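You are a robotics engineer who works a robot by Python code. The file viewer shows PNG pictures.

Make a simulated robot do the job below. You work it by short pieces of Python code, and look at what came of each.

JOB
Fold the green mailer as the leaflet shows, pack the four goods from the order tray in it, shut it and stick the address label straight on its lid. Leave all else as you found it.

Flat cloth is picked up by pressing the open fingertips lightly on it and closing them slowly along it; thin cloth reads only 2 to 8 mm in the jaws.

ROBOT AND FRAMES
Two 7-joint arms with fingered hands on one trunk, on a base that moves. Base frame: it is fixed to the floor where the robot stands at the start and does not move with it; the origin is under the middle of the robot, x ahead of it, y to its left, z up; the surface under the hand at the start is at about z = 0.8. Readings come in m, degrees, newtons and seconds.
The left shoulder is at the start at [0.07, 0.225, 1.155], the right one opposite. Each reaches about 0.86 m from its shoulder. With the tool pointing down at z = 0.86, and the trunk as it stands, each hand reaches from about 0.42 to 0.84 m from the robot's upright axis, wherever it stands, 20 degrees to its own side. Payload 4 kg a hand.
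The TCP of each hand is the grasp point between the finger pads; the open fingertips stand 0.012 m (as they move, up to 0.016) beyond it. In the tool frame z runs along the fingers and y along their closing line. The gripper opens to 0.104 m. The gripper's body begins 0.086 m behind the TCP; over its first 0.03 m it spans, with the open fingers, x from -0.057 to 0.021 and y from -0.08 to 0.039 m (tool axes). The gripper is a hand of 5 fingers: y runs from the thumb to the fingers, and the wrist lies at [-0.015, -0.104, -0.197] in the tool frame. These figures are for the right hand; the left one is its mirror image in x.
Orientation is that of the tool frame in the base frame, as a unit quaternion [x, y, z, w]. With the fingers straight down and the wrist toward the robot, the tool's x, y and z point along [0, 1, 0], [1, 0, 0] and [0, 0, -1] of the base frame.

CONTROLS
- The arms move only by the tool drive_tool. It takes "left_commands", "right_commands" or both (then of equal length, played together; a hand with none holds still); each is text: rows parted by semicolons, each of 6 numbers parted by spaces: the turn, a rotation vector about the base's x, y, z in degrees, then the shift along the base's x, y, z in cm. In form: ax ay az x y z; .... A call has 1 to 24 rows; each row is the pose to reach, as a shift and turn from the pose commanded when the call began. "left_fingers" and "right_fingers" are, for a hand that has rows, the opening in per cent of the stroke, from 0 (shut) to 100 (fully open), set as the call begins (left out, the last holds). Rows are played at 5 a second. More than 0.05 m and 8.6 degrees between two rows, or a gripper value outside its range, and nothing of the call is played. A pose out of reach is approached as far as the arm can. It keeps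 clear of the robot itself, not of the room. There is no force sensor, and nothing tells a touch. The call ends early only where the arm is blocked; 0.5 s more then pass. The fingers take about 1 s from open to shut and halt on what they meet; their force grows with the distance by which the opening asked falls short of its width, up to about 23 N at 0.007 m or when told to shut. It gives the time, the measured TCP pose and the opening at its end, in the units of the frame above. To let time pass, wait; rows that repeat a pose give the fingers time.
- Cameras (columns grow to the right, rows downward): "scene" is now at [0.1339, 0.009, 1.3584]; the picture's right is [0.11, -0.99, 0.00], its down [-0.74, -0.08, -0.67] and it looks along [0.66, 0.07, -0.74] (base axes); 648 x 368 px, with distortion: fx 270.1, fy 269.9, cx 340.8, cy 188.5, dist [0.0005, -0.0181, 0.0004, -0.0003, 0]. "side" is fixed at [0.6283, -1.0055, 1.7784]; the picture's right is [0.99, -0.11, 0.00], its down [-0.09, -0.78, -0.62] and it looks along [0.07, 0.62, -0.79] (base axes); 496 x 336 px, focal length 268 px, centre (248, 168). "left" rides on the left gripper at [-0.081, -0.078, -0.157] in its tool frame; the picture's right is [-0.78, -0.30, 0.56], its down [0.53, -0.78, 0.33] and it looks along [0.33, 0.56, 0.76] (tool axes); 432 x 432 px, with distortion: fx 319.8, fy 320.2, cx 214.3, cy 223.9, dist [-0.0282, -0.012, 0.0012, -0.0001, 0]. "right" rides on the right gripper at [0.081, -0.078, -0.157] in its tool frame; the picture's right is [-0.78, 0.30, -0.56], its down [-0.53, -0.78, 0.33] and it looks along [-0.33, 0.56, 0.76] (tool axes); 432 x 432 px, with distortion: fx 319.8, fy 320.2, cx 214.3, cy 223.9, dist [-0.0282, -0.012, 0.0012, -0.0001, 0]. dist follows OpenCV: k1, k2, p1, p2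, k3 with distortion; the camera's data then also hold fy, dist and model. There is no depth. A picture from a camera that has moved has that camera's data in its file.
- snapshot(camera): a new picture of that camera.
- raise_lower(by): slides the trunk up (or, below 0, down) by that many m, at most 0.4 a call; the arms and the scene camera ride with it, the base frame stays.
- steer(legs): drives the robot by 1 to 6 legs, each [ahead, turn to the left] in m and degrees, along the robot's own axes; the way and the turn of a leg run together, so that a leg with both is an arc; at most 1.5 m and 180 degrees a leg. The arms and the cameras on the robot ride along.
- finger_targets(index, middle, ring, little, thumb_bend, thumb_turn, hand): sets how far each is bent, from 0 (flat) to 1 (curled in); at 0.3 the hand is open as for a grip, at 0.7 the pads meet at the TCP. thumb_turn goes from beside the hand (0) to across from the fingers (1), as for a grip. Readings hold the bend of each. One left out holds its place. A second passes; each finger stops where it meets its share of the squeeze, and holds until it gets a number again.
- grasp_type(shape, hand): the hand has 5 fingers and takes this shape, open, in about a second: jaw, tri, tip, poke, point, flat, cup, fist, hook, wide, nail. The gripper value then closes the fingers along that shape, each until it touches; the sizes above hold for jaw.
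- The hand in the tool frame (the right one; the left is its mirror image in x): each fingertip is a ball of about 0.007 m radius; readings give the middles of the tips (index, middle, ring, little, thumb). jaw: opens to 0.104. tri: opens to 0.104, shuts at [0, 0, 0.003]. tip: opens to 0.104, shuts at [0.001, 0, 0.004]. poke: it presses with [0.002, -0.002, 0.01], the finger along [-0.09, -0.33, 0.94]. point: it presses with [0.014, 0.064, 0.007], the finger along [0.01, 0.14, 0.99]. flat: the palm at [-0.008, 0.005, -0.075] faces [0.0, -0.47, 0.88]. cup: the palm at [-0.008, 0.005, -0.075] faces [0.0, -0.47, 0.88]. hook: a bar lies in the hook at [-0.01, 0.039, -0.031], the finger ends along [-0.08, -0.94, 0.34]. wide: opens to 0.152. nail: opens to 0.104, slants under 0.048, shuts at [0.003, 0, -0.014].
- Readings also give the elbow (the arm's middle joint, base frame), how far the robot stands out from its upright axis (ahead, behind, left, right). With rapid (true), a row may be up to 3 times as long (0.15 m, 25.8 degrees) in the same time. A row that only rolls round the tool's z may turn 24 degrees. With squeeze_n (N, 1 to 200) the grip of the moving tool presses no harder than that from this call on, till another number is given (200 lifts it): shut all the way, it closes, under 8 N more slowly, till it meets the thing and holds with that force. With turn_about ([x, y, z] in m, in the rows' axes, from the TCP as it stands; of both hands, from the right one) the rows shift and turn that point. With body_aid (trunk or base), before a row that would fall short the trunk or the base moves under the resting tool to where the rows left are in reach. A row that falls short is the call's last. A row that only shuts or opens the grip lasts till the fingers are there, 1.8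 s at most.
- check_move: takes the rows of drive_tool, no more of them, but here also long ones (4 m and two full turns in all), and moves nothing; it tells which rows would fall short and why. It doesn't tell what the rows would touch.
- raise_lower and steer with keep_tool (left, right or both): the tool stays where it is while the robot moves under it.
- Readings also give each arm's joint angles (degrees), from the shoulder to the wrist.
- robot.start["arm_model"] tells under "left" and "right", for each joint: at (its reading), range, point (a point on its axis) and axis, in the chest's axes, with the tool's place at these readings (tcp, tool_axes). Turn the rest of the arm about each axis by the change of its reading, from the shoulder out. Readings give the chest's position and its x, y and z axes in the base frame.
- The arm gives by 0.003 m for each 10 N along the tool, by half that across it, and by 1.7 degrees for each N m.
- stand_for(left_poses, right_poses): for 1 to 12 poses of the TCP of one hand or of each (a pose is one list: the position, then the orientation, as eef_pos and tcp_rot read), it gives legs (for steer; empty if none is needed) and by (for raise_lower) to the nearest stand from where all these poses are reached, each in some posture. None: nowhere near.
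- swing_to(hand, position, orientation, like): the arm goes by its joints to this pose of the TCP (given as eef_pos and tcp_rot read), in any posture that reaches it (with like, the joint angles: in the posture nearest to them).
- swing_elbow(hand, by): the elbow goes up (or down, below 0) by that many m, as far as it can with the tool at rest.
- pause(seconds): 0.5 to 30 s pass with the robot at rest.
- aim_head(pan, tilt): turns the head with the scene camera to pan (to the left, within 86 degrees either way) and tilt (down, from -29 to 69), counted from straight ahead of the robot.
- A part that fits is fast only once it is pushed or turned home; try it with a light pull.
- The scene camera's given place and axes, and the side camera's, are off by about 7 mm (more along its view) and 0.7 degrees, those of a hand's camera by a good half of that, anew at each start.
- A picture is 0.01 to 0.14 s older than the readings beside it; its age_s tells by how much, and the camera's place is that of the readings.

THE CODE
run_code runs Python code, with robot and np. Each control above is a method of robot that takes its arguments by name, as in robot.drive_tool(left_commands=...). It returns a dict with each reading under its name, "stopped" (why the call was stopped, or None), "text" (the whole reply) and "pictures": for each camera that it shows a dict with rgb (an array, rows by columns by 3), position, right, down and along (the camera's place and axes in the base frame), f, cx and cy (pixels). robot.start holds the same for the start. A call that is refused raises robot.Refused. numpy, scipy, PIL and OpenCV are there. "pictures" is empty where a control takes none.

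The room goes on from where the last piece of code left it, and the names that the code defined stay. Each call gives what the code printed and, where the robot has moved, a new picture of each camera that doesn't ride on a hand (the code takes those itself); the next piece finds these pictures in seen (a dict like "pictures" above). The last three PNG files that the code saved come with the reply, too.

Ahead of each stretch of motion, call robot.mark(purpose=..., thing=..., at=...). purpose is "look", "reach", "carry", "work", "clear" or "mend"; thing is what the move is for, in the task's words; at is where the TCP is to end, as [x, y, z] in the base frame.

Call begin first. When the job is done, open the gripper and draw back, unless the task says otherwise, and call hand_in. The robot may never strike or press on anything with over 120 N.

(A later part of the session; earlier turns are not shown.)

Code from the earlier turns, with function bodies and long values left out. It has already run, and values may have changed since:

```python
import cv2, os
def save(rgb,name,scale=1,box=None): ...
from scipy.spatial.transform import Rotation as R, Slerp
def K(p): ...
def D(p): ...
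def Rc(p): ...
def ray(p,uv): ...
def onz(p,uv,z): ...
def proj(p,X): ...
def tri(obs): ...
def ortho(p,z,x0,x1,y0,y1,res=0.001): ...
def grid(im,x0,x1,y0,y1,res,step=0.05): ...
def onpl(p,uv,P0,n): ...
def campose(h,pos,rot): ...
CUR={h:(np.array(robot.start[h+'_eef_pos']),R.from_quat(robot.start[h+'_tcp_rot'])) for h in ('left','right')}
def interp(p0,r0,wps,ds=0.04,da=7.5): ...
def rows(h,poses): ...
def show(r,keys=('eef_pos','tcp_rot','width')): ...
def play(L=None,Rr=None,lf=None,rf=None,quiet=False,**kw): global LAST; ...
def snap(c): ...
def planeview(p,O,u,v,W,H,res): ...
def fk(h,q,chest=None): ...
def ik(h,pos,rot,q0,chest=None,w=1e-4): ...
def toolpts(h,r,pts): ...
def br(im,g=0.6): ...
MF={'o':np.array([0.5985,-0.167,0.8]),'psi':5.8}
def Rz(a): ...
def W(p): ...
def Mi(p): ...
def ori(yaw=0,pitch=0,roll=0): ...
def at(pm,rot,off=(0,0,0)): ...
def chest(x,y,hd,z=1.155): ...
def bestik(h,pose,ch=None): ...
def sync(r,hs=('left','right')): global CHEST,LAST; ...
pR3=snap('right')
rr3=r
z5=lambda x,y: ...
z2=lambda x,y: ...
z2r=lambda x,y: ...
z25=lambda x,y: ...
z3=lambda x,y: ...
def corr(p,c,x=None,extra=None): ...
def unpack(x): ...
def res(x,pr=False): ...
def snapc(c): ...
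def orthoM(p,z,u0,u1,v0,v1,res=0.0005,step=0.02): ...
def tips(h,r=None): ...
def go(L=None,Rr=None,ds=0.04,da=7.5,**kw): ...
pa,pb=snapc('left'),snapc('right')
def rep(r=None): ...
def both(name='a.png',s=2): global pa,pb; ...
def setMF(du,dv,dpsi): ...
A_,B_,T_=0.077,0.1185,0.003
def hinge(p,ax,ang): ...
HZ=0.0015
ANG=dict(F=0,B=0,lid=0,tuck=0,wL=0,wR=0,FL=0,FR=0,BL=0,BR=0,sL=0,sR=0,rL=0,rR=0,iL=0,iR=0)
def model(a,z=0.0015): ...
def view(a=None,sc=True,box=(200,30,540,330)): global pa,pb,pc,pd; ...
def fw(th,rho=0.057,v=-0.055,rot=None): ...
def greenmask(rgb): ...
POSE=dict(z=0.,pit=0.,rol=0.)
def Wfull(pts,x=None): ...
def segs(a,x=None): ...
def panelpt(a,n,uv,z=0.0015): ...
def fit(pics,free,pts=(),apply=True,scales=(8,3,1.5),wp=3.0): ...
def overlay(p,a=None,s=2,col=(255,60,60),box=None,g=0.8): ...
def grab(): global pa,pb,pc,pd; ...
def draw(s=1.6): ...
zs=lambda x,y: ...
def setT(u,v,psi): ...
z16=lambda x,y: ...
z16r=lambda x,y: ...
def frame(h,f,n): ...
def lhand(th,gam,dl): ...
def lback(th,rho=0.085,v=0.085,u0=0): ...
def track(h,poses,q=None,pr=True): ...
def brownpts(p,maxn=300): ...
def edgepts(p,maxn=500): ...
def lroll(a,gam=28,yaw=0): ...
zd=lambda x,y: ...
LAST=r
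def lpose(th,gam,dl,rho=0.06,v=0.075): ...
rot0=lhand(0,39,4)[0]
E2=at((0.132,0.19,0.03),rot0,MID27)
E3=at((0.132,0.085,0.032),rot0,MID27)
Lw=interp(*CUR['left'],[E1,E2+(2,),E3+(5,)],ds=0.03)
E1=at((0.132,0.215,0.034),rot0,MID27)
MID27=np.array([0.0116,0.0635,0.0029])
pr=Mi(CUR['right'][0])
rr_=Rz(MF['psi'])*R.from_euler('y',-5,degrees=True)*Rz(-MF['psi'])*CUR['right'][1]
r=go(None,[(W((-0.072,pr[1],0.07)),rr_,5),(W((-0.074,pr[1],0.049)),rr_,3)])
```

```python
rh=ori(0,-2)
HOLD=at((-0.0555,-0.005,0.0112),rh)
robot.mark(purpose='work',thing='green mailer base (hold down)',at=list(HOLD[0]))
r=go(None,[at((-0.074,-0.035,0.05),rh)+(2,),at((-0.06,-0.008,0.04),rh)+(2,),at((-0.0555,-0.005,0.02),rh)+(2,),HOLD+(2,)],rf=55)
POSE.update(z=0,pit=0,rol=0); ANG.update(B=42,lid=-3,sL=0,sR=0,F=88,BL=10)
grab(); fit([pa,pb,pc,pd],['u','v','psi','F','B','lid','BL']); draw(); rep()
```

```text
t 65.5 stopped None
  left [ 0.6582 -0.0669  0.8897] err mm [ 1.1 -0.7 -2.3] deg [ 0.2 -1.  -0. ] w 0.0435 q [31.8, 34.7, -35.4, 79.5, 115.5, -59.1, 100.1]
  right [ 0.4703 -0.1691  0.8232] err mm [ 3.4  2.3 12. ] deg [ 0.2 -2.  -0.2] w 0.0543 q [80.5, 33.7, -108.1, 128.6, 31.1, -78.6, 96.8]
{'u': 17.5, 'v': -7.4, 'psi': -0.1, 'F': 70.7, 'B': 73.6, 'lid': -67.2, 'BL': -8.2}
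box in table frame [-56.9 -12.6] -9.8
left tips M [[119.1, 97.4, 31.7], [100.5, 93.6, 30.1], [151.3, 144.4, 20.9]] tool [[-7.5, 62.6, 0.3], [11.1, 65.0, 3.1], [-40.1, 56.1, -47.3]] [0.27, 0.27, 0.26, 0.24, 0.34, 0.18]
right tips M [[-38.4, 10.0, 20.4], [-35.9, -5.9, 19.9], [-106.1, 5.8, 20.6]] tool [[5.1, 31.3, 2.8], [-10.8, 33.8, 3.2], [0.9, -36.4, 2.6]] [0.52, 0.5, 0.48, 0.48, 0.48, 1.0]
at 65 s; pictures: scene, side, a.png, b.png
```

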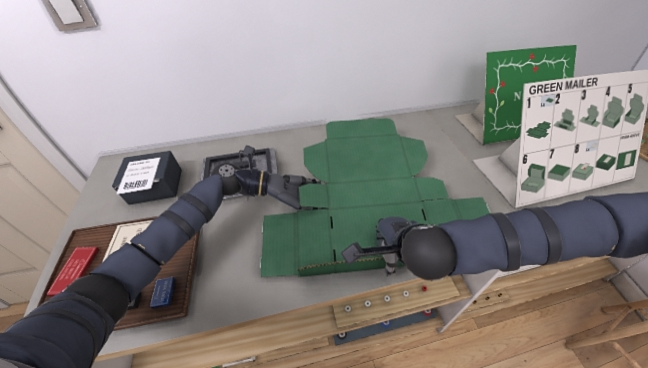

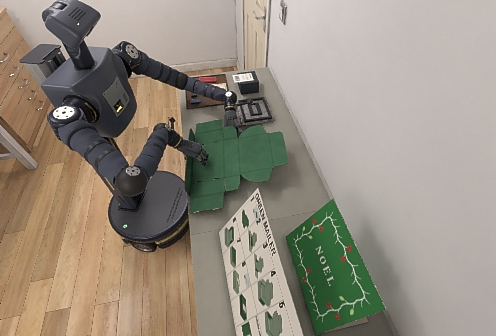

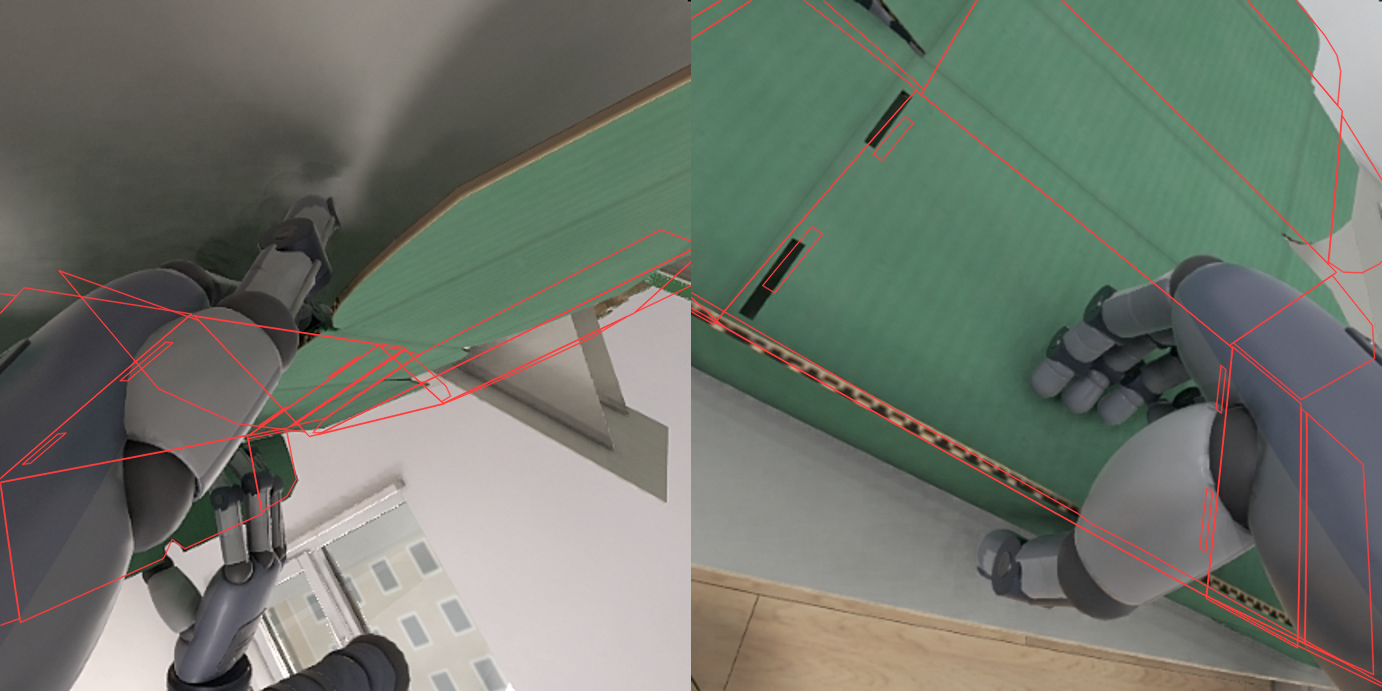

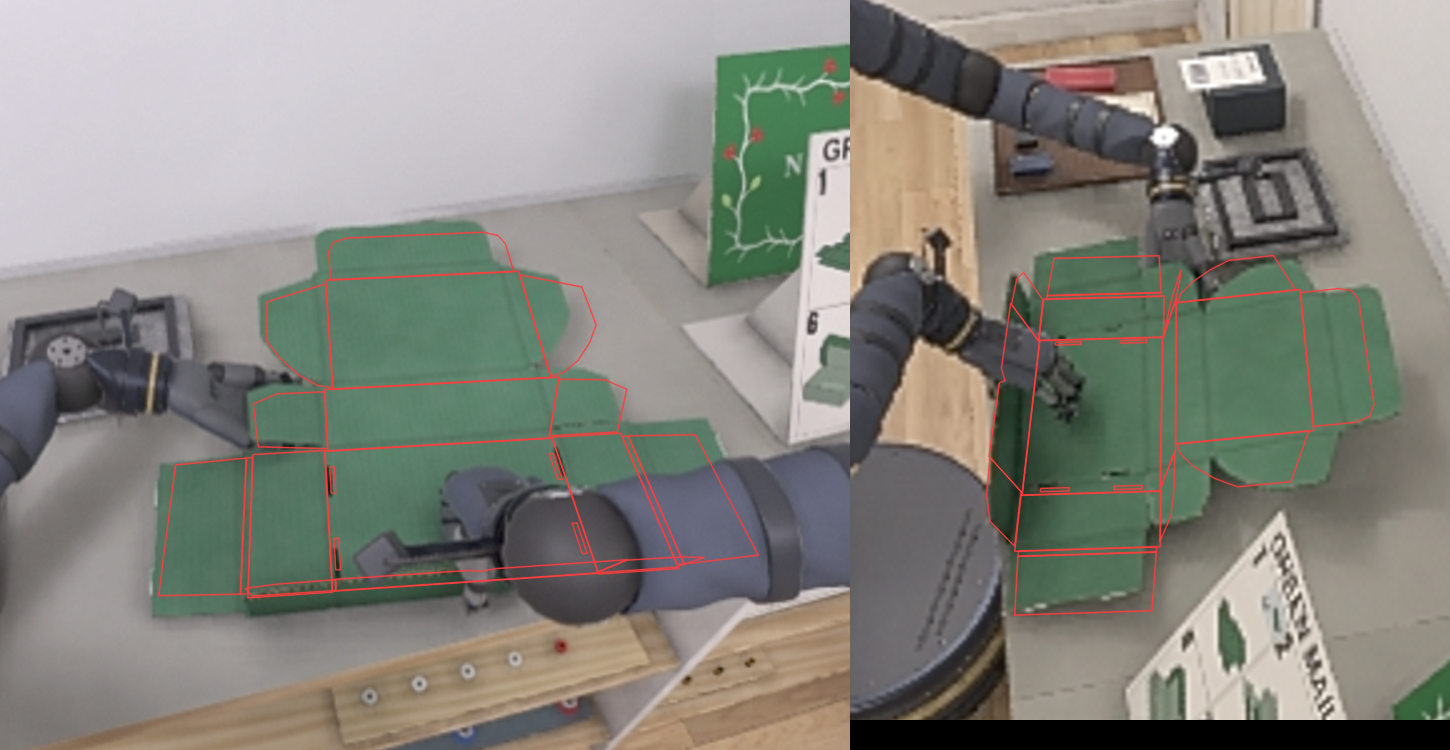

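```python
setT(-72.8,-2.4,-9.7)
r=go(None,[at((-0.0555,-0.005,0.019),rh)+(1,)])
POSE.update(z=18,pit=-13,rol=0); ANG.update(B=0,lid=-3,sL=0,sR=0,F=90,BL=0,wL=0)
grab()
pts=[(pc,'wL',(.271,.1715),(200+259/2.5-.5,30+295/2.5-.5)),(pc,'iL',(-.0705,.2695),(200+153/2.5-.5,30+616/2.5-.5)),(pc,'iL',(.0705,.2695),(200+161/2.5-.5,30+465/2.5-.5)),(pc,'iR',(.0705,-.2695),(200+708/2.5-.5,30+420/2.5-.5))]
fit([pa,pb,pc,pd],['u','v','psi','z','pit','rol','F','B','lid','BL','sL','sR'],pts,wp=1.5); draw(); rep(); print(tips('left'))
for n in('base','B','sL'): print(n,np.round(Mi(Wfull(model(ANG)[n])),3).tolist())
```

```text
t 66.2 stopped None
  left [ 0.6588 -0.0667  0.89  ] err mm [ 1.7 -0.5 -2. ] deg [ 0.3 -0.8  0.3] w 0.0435 q [31.9, 34.8, -35.5, 79.6, 115.5, -59.1, 100.4]
  right [ 0.4672 -0.1692  0.8261] err mm [0.3 2.2 7.1] deg [ 0.  -1.4 -0.1] w 0.0567 q [81.5, 33.5, -108.6, 128.8, 32.3, -78.7, 97.1]
{'u': 3.7, 'v': -2.4, 'psi': 1.7, 'z': 19.5, 'pit': -15.5, 'rol': -0.0, 'F': 95.1, 'B': -9.4, 'lid': 6.9, 'BL': -0.0, 'sL': -0.9, 'sR': 2.6}
box in table frame [-69.6  -5.4] -8.0
left tips M [[136.1, 88.5, 31.9], [117.6, 85.2, 32.4], [169.5, 134.8, 21.1]] tool [[-7.5, 62.6, 0.3], [11.0, 63.2, 3.9], [-40.1, 56.1, -47.3]] [0.27, 0.27, 0.26, 0.24, 0.34, 0.18]
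right tips M [[-24.2, 6.2, 21.9], [-22.8, -11.1, 22.0], [-94.8, 2.3, 23.4]] tool [[5.9, 34.7, 3.8], [-11.4, 36.7, 3.7], [-0.2, -35.7, 3.1]] [0.48, 0.47, 0.48, 0.48, 0.48, 1.0]
[[0.1361 0.0885 0.0319]
 [0.1176 0.0852 0.0324]
 [0.1006 0.0898 0.0288]
 [0.0832 0.1102 0.0244]
 [0.1695 0.1348 0.0211]]
base [[-0.075, -0.118, 0.0], [-0.075, 0.119, 0.0], [0.074, 0.119, 0.042], [0.074, -0.118, 0.042]]
B [[0.074, -0.115, 0.042], [0.147, -0.116, 0.049], [0.147, 0.115, 0.049], [0.074, 0.116, 0.042]]
sL [[-0.076, 0.119, 0.0], [-0.075, 0.192, -0.001], [0.075, 0.192, 0.041], [0.075, 0.119, 0.042]]
at 66 s; pictures: scene, side, a.png, b.png
```

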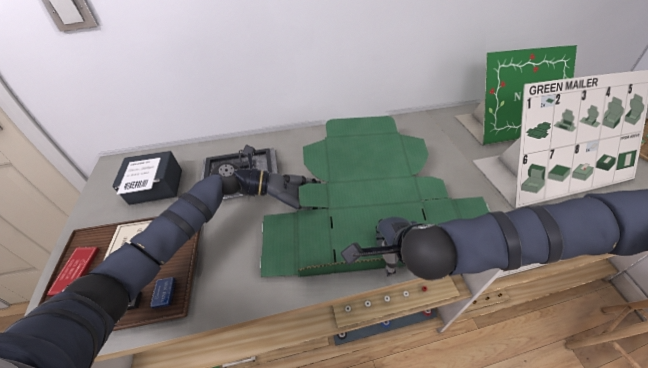

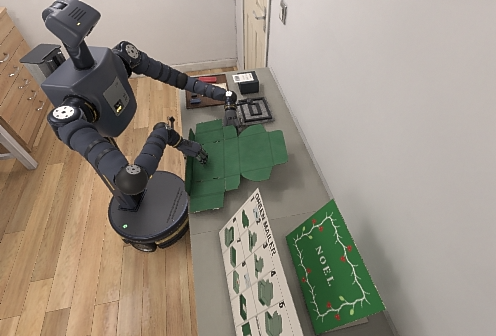

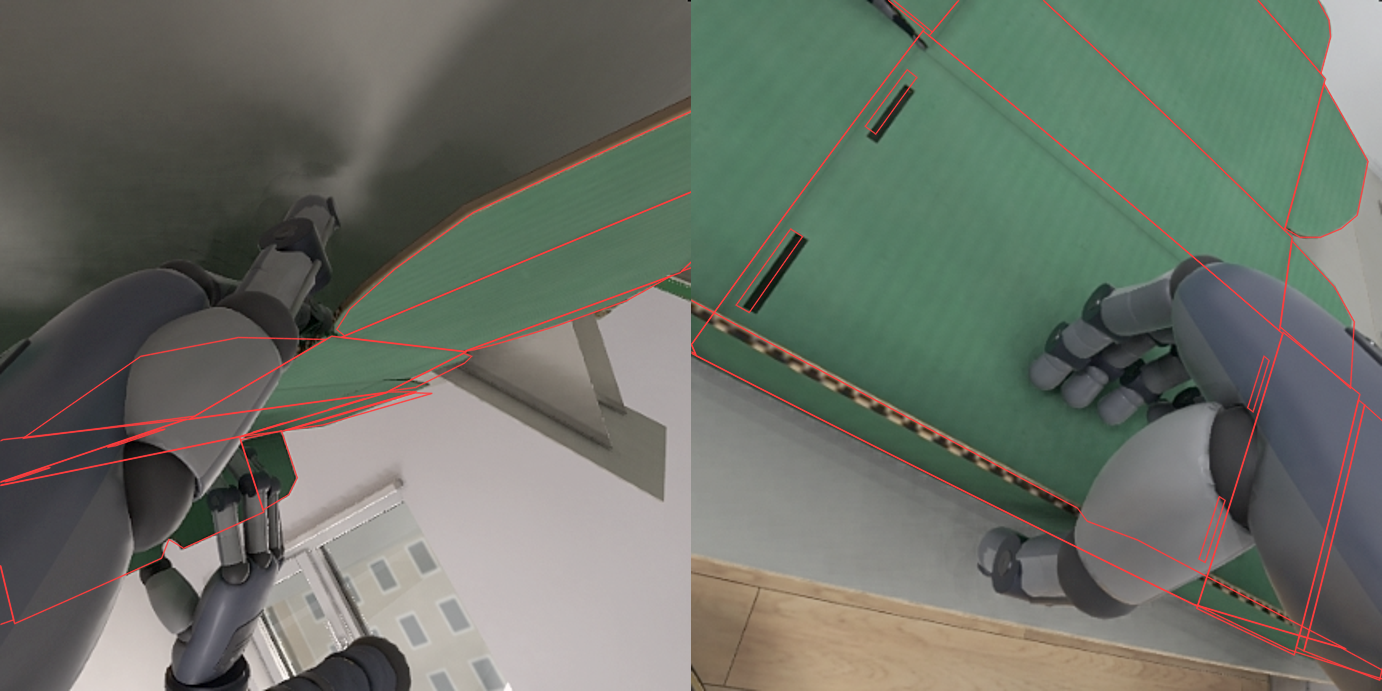

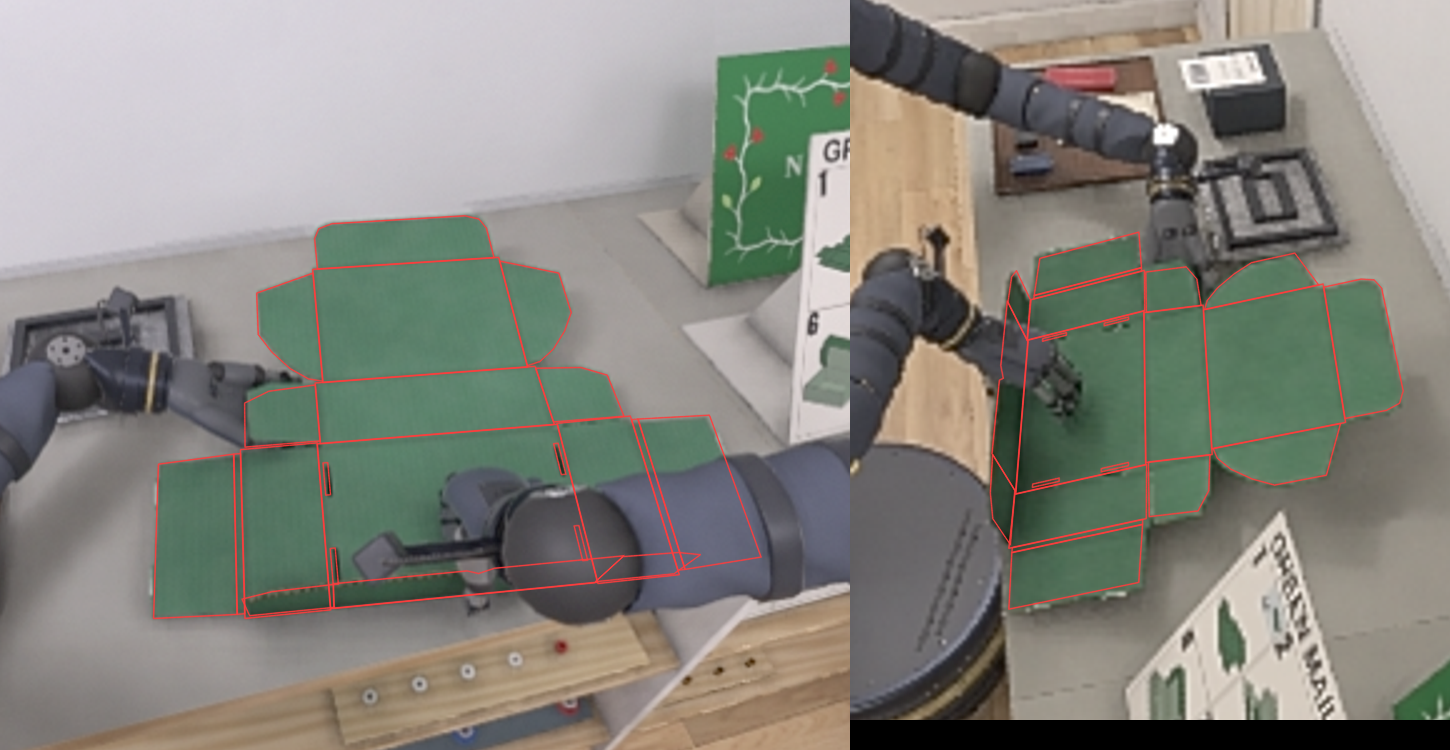

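```python
def lp2(u,v,z,roll,gam,dl): return at((u,v,z),lhand(roll,gam,dl)[0],MID27)
Lw=interp(*CUR['left'],[lp2(0.142,0.08,0.036,8,38,6)+(3,),lp2(0.142,0.08,0.047,25,36,8)+(3,),lp2(0.137,0.078,0.052,38,33,10)+(2,)])
rh=CUR['right'][1]; pr=Mi(CUR['right'][0]); print(pr)
Rw=[CUR['right']]*2+interp(*CUR['right'],[(W((-0.056,pr[1],0.0115)),rh,3)])
robot.mark(purpose='mend',thing='green mailer back wall',at=list(Lw[-1][0]))
r=play(Lw,Rw)
POSE.update(z=0,pit=0,rol=0); ANG.update(B=45,lid=-3,sL=0,sR=0,F=88,BL=0,wL=0)
grab(); draw(); rep()
```

```text
[-0.0593 -0.0008  0.019 ]
t 68.4 stopped None
  left [ 0.6496 -0.0681  0.9057] err mm [ 2.6  2.3 -0. ] deg [-0.   0.1  0.3] w 0.0427 q [32.9, 30.2, -30.2, 75.3, 112.8, -64.8, 62.5]
  right [ 0.4782 -0.17    0.8224] err mm [ 8.   1.5 10.9] deg [ 0.2 -2.6 -0.1] w 0.0592 q [80.8, 33.3, -108.6, 127.5, 30.3, -77.6, 97.1]
left tips M [[156.0, 79.6, 63.9], [139.0, 80.2, 49.6], [197.1, 118.5, 74.3]] tool [[-8.6, 62.9, 0.3], [13.4, 65.1, 2.7], [-40.3, 57.3, -47.4]] [0.27, 0.27, 0.27, 0.29, 0.33, 0.11]
right tips M [[-10.9, 5.9, 18.9], [-12.9, -11.5, 19.3], [-85.2, 3.0, 19.2]] tool [[6.0, 36.9, 3.9], [-11.5, 35.5, 3.4], [0.8, -37.2, 2.8]] [0.47, 0.48, 0.48, 0.48, 0.48, 1.0]
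at 68 s; pictures: scene, side, a.png, b.png
```

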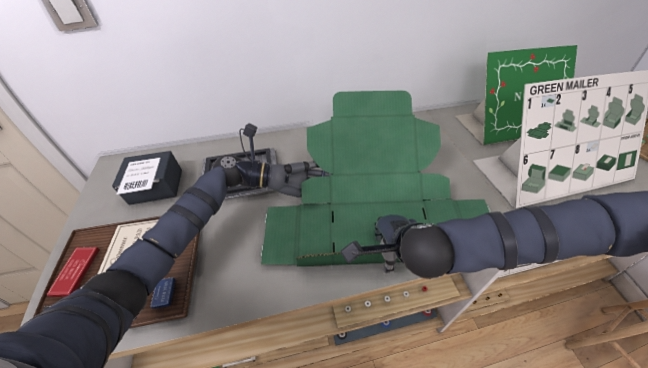

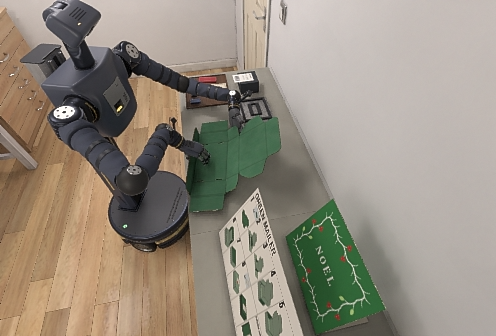

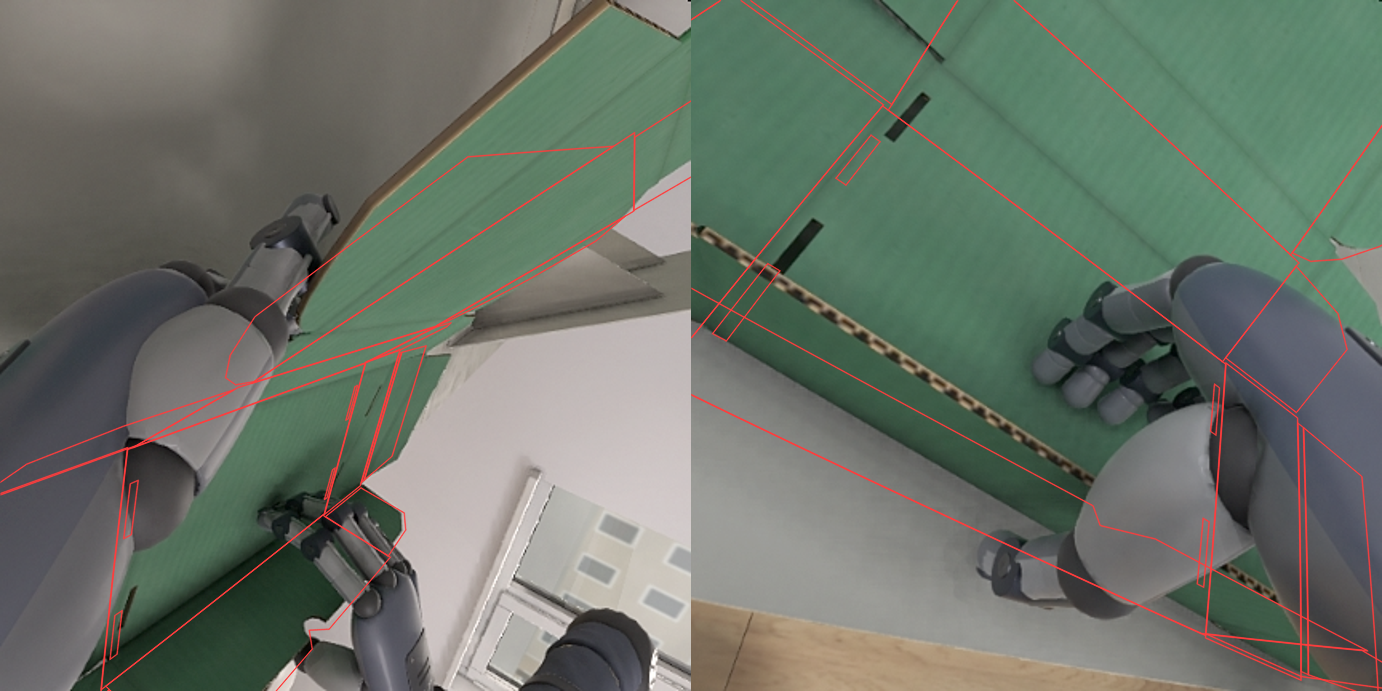

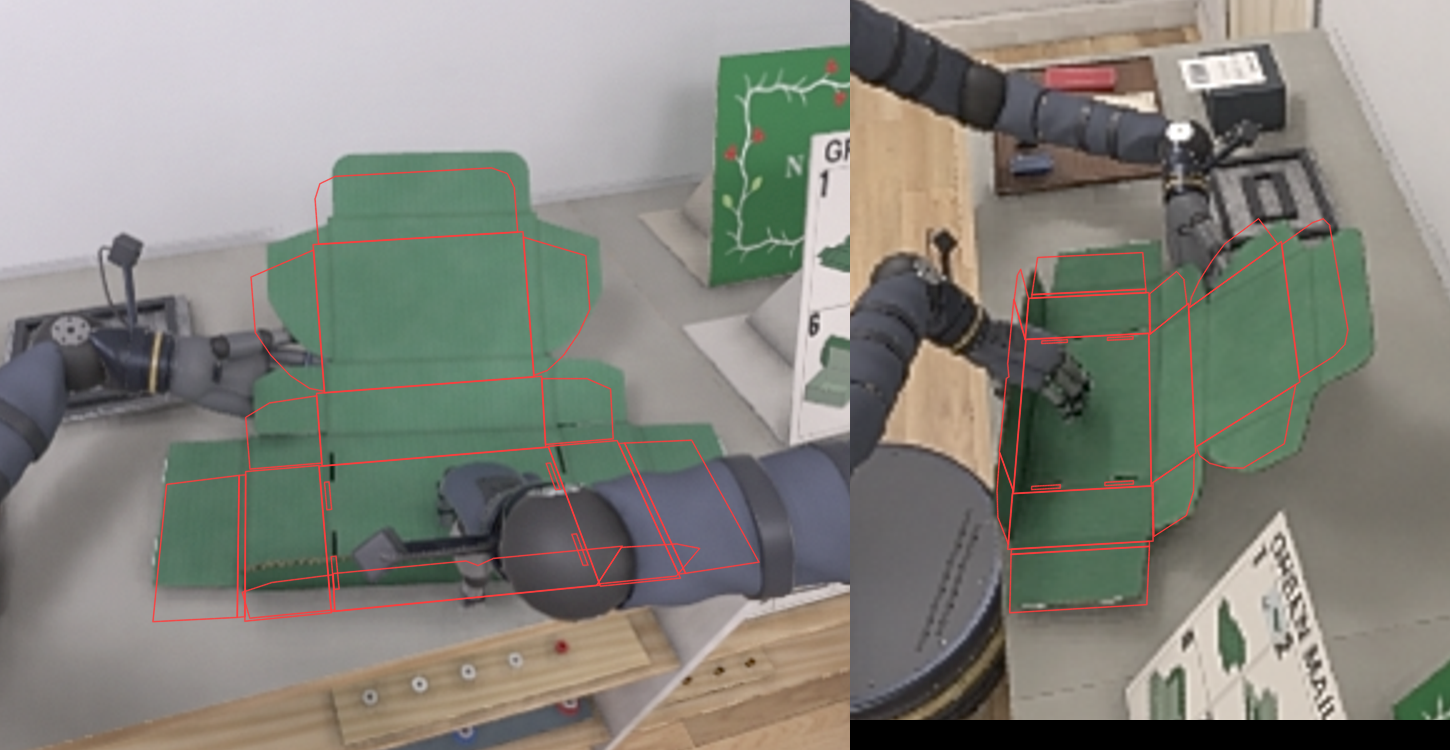

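```python
def profile(p,h,r,x=0.0,res=0.0004):
    ys=np.arange(-0.16,0.13,res); zs_=np.arange(-0.26,0.03,res); Y,Z=np.meshgrid(ys,zs_)
    pts=toolpts(h,r,np.stack([np.full(Y.size,x),Y.ravel(),Z.ravel()],1))
    uv=proj(p,pts).reshape(Y.shape+(2,)).astype(np.float32); im=br(cv2.remap(p['rgb'],uv[...,0],uv[...,1],cv2.INTER_CUBIC),0.6).copy()
    for y in np.arange(-0.16,0.13,0.02):
        cv2.putText(im,'%d'%round(y*100),(int((y+0.16)/res)-5,12),0,0.4,(255,0,0),1)
        for z in np.arange(-0.26,0.03,0.02): cv2.drawMarker(im,(int((y+0.16)/res),int((z+0.26)/res)),(255,0,0),0,5,1)
    for z in np.arange(-0.26,0.03,0.02): cv2.putText(im,'%d'%round(z*100),(2,int((z+0.26)/res)+4),0,0.4,(255,0,0),1)
    return im
save(profile(corr(pR3,'right'),'left',rr3),'c.png')
setMF(0.02,-0.003,-3); POSE.update(z=10,pit=-7,rol=0); ANG.update(B=35)
zc=lambda x,y:(200+x/2.5-.5,30+y/2.5-.5)
pts=[(pc,'wL',(.271,.1715),zc(267,243)),(pc,'wR',(.271,-.1715),zc(599,238)),(pc,'iL',(-.0705,.2695),zc(156,584)),(pc,'iL',(.0705,.2695),zc(170,445)),(pc,'iR',(.0705,-.2695),zc(711,424)),
(pb,'base',(.041,.1122,.003),z16r(908,117)),(pb,'base',(.0785,.117,.003),z16r(943,61)),(pb,'B',(.1505,-.112,.003),z16r(1334,243)),(pa,'wL',(.271,.1715,.003),z16(607,3)),(pa,'wL',(.2155,.1715,.003),z16(372,201))]
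fit([pa,pb,pc,pd],['u','v','psi','z','pit','rol','F','B','lid'],pts,wp=3); draw(); print(tips('left'),tips('right'),Mi(LAST['right_eef_pos']))
for n in('base','B','F'): print(n,np.round(Mi(Wfull(model(ANG)[n])),3).tolist())
```

```text
{'u': -6.2, 'v': -2.6, 'psi': -0.2, 'z': 10.5, 'pit': -9.6, 'rol': -0.1, 'F': 91.8, 'B': 27.9, 'lid': 0.6}
box in table frame [-56.7 -12.5] -11.2
[[0.1373 0.0927 0.0639]
 [0.1203 0.0924 0.0496]
 [0.1083 0.0979 0.0399]
 [0.0963 0.1189 0.0285]
 [0.1762 0.1339 0.0743]] [[-0.0252  0.0098  0.0189]
 [-0.0262 -0.0077  0.0193]
 [-0.0259 -0.0232  0.0232]
 [-0.0224 -0.0396  0.0346]
 [-0.0991  0.0027  0.0192]] [-0.062   0.0028  0.0224]
base [[-0.076, -0.118, -0.001], [-0.076, 0.119, -0.001], [0.076, 0.119, 0.025], [0.076, -0.118, 0.025]]
B [[0.076, -0.115, 0.025], [0.134, -0.115, 0.07], [0.134, 0.116, 0.069], [0.076, 0.116, 0.025]]
F [[-0.076, -0.115, -0.001], [-0.086, -0.115, 0.072], [-0.086, -0.011, 0.071], [-0.085, 0.0, 0.062], [-0.086, 0.011, 0.071], [-0.086, 0.116, 0.071], [-0.076, 0.116, -0.001]]
at 68 s; pictures: c.png, a.png, b.png
```

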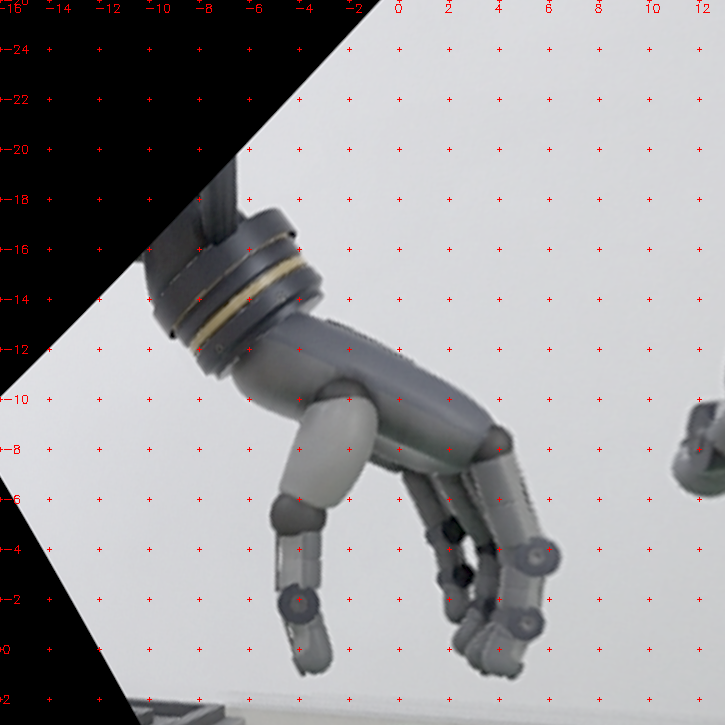

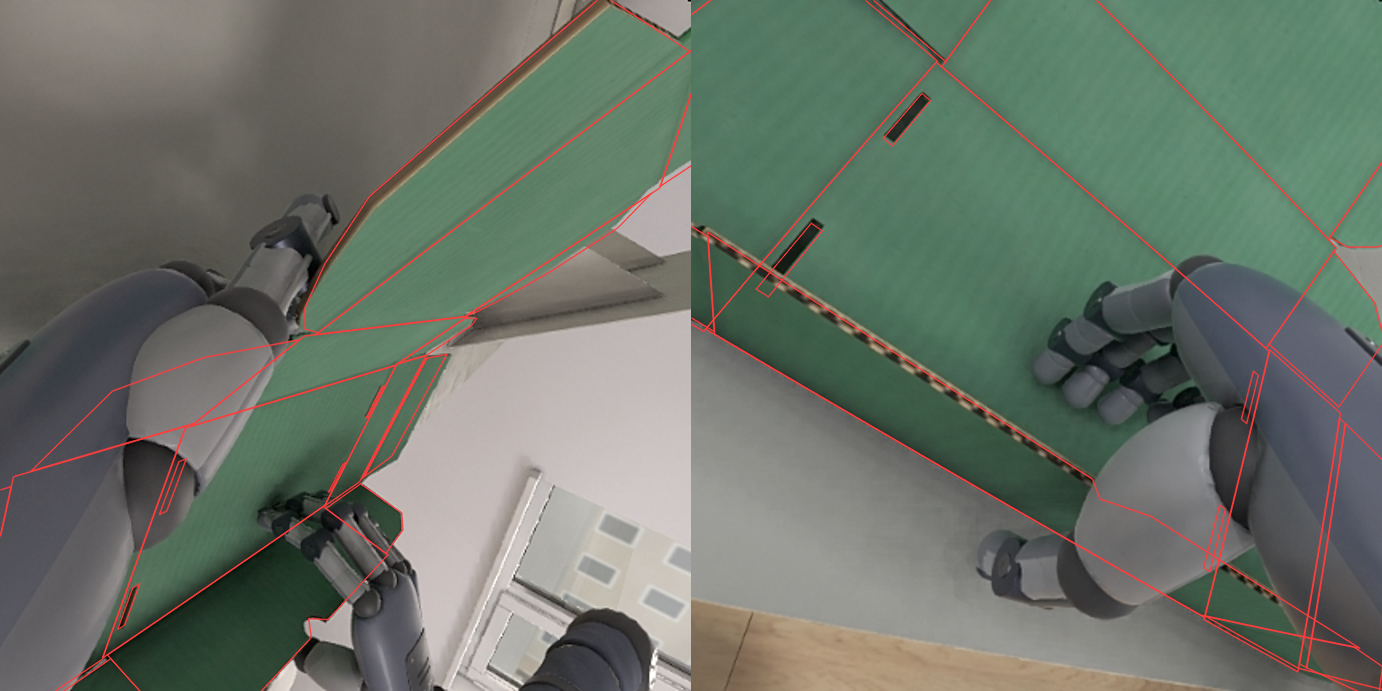

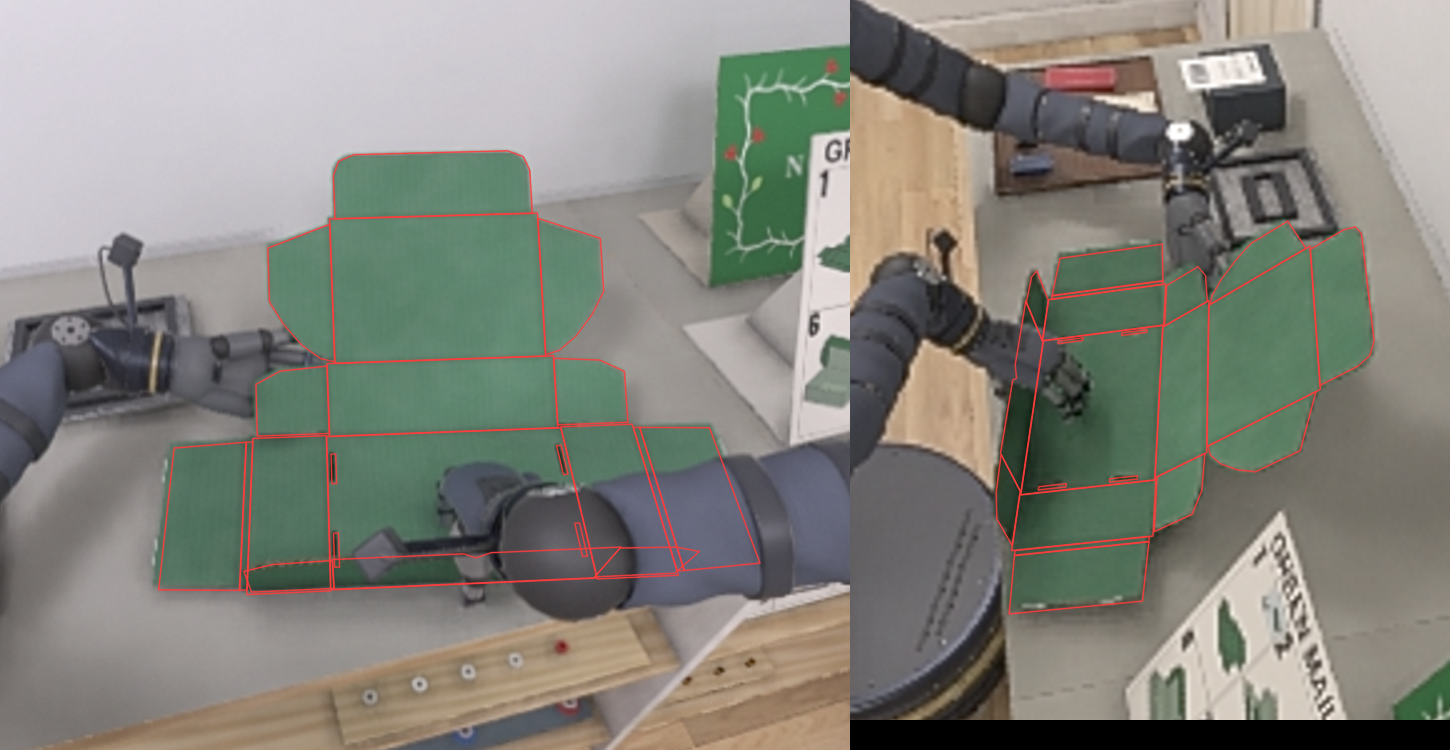

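```python
rh=ori(0,-2)
Rw=interp(*CUR['right'],[at((-0.066,0.003,0.032),rh)+(2,),at((-0.071,0.005,0.03),rh)+(2,),at((-0.072,0.005,0.0075),rh)+(4,)])
Lw=[CUR['left']]*4+interp(*CUR['left'],[lpose(60,26,18,0.066,0.085)+(4,)])
robot.mark(purpose='mend',thing='green mailer base (hold down)',at=list(Rw[-1][0]))
r=play(Lw,Rw,rf=100)
POSE.update(z=0,pit=0,rol=0); ANG.update(B=58,lid=0,F=88)
grab(); fit([pa,pb,pc,pd],['u','v','psi','z','pit','B','lid']); draw(); rep()
```

```text
t 70.5 stopped None
  left [ 0.6374 -0.0702  0.8988] err mm [ 1.7 -0.6 -0.8] deg [-0.3  0.4  0.2] w 0.0427 q [39.7, 27.1, -31.8, 66.6, 111.6, -75.6, 38.8]
  right [ 0.4743 -0.166   0.8133] err mm [5.9 0.9 5.8] deg [-0.2 -2.  -0.3] w 0.0957 q [80.3, 31.5, -109.4, 126.9, 30.5, -79.5, 99.3]
{'u': -10.7, 'v': 3.9, 'psi': 3.2, 'z': -1.2, 'pit': 0.6, 'B': 59.4, 'lid': -9.9}
box in table frame [-66.5  -6.6] -8.0
left tips M [[144.7, 67.6, 70.2], [133.4, 72.5, 54.3], [187.6, 97.2, 96.1]] tool [[-8.8, 63.6, 1.1], [11.1, 63.1, 3.7], [-40.3, 57.3, -47.4]] [0.27, 0.28, 0.27, 0.29, 0.33, 0.12]
right tips M [[2.3, 8.8, 9.9], [5.1, -9.2, 9.9], [-114.3, 8.5, 12.2]] tool [[6.7, 57.3, 3.4], [-11.1, 61.2, 3.4], [-0.7, -59.1, 1.1]] [0.3, 0.29, 0.3, 0.32, 0.35, 0.97]
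at 71 s; pictures: scene, side, a.png, b.png
```

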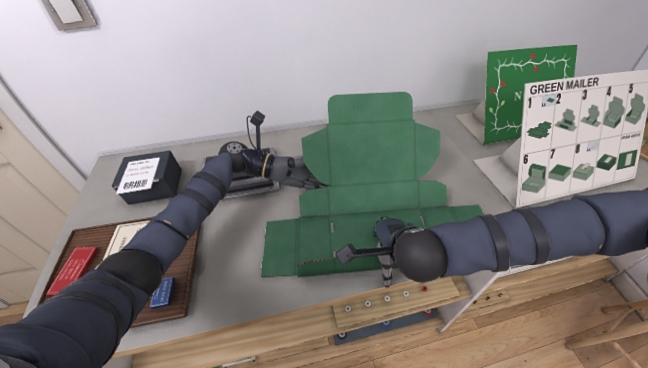

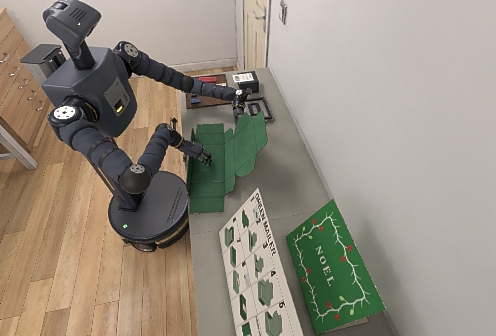

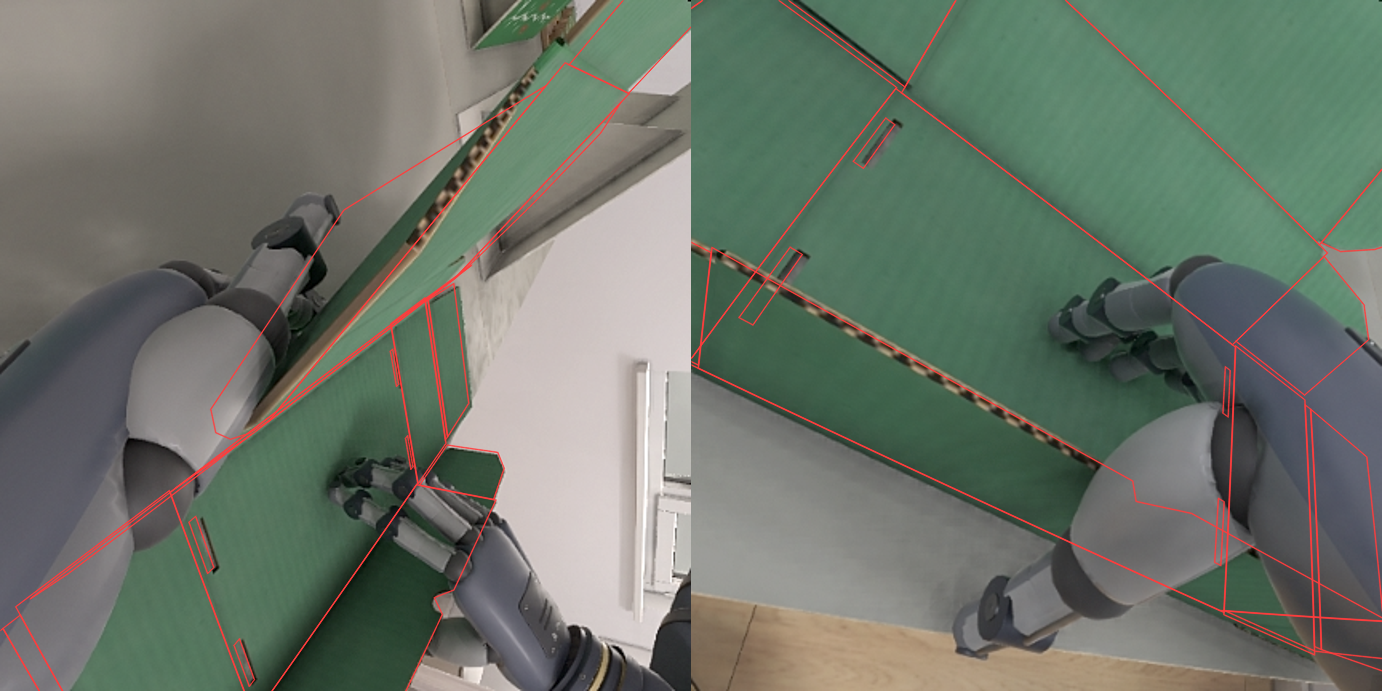

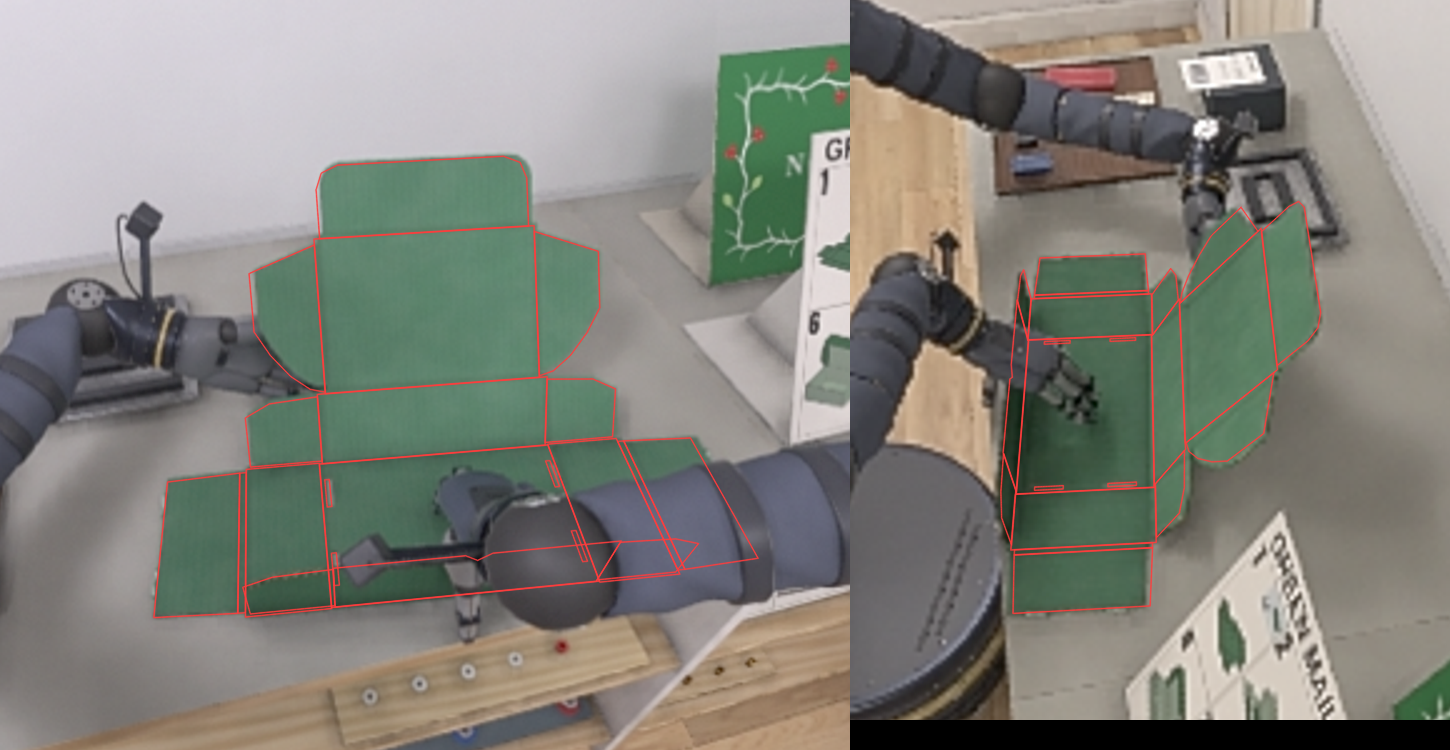

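```python
POSE.update(z=0,pit=0,rol=0)
seq=[(60,25,18,0.075,0.072),(68,22,19,0.073,0.072),(76,20,20,0.070,0.072),(84,18,20,0.066,0.072),(92,17,20,0.063,0.072),(100,16,20,0.060,0.072),(108,15,19,0.058,0.072)]
Lw=interp(*CUR['left'],[lpose(*a) for a in seq],da=8.5)
robot.mark(purpose='work',thing='green mailer back wall',at=list(Lw[-1][0]))
r=play(Lw)
ANG.update(B=103,lid=0)
grab(); fit([pa,pb,pc,pd],['u','v','psi','B','lid']); draw(); rep()
```

```text
t 72.7 stopped None
  left [ 0.5542 -0.0616  0.8746] err mm [1.5 0.1 3.3] deg [-0.4 -0.4  0.2] w 0.0441 q [24.3, 34.2, -28.0, 95.1, 100.6, -61.6, 8.9]
  right [ 0.4726 -0.1637  0.815 ] err mm [4.2 3.2 7.5] deg [-0.4 -2.   0.1] w 0.0967 q [80.3, 31.5, -109.4, 127.1, 30.3, -79.5, 99.3]
{'u': -2.1, 'v': -0.7, 'psi': 0.8, 'B': 102.8, 'lid': -2.2}
box in table frame [-68.6  -6.9] -7.2
left tips M [[68.9, 68.1, 79.0], [72.2, 71.8, 63.3], [82.6, 92.9, 131.8]] tool [[-4.8, 64.0, 0.4], [11.5, 63.8, 2.8], [-40.3, 57.3, -47.4]] [0.26, 0.27, 0.27, 0.29, 0.33, 0.13]
right tips M [[2.2, 11.4, 11.6], [1.7, -6.0, 11.6], [-113.9, 12.6, 13.9]] tool [[6.0, 56.8, 3.4], [-11.3, 57.5, 3.4], [-0.7, -59.1, 1.1]] [0.31, 0.31, 0.3, 0.32, 0.34, 0.97]
at 73 s; pictures: scene, side, a.png, b.png
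```

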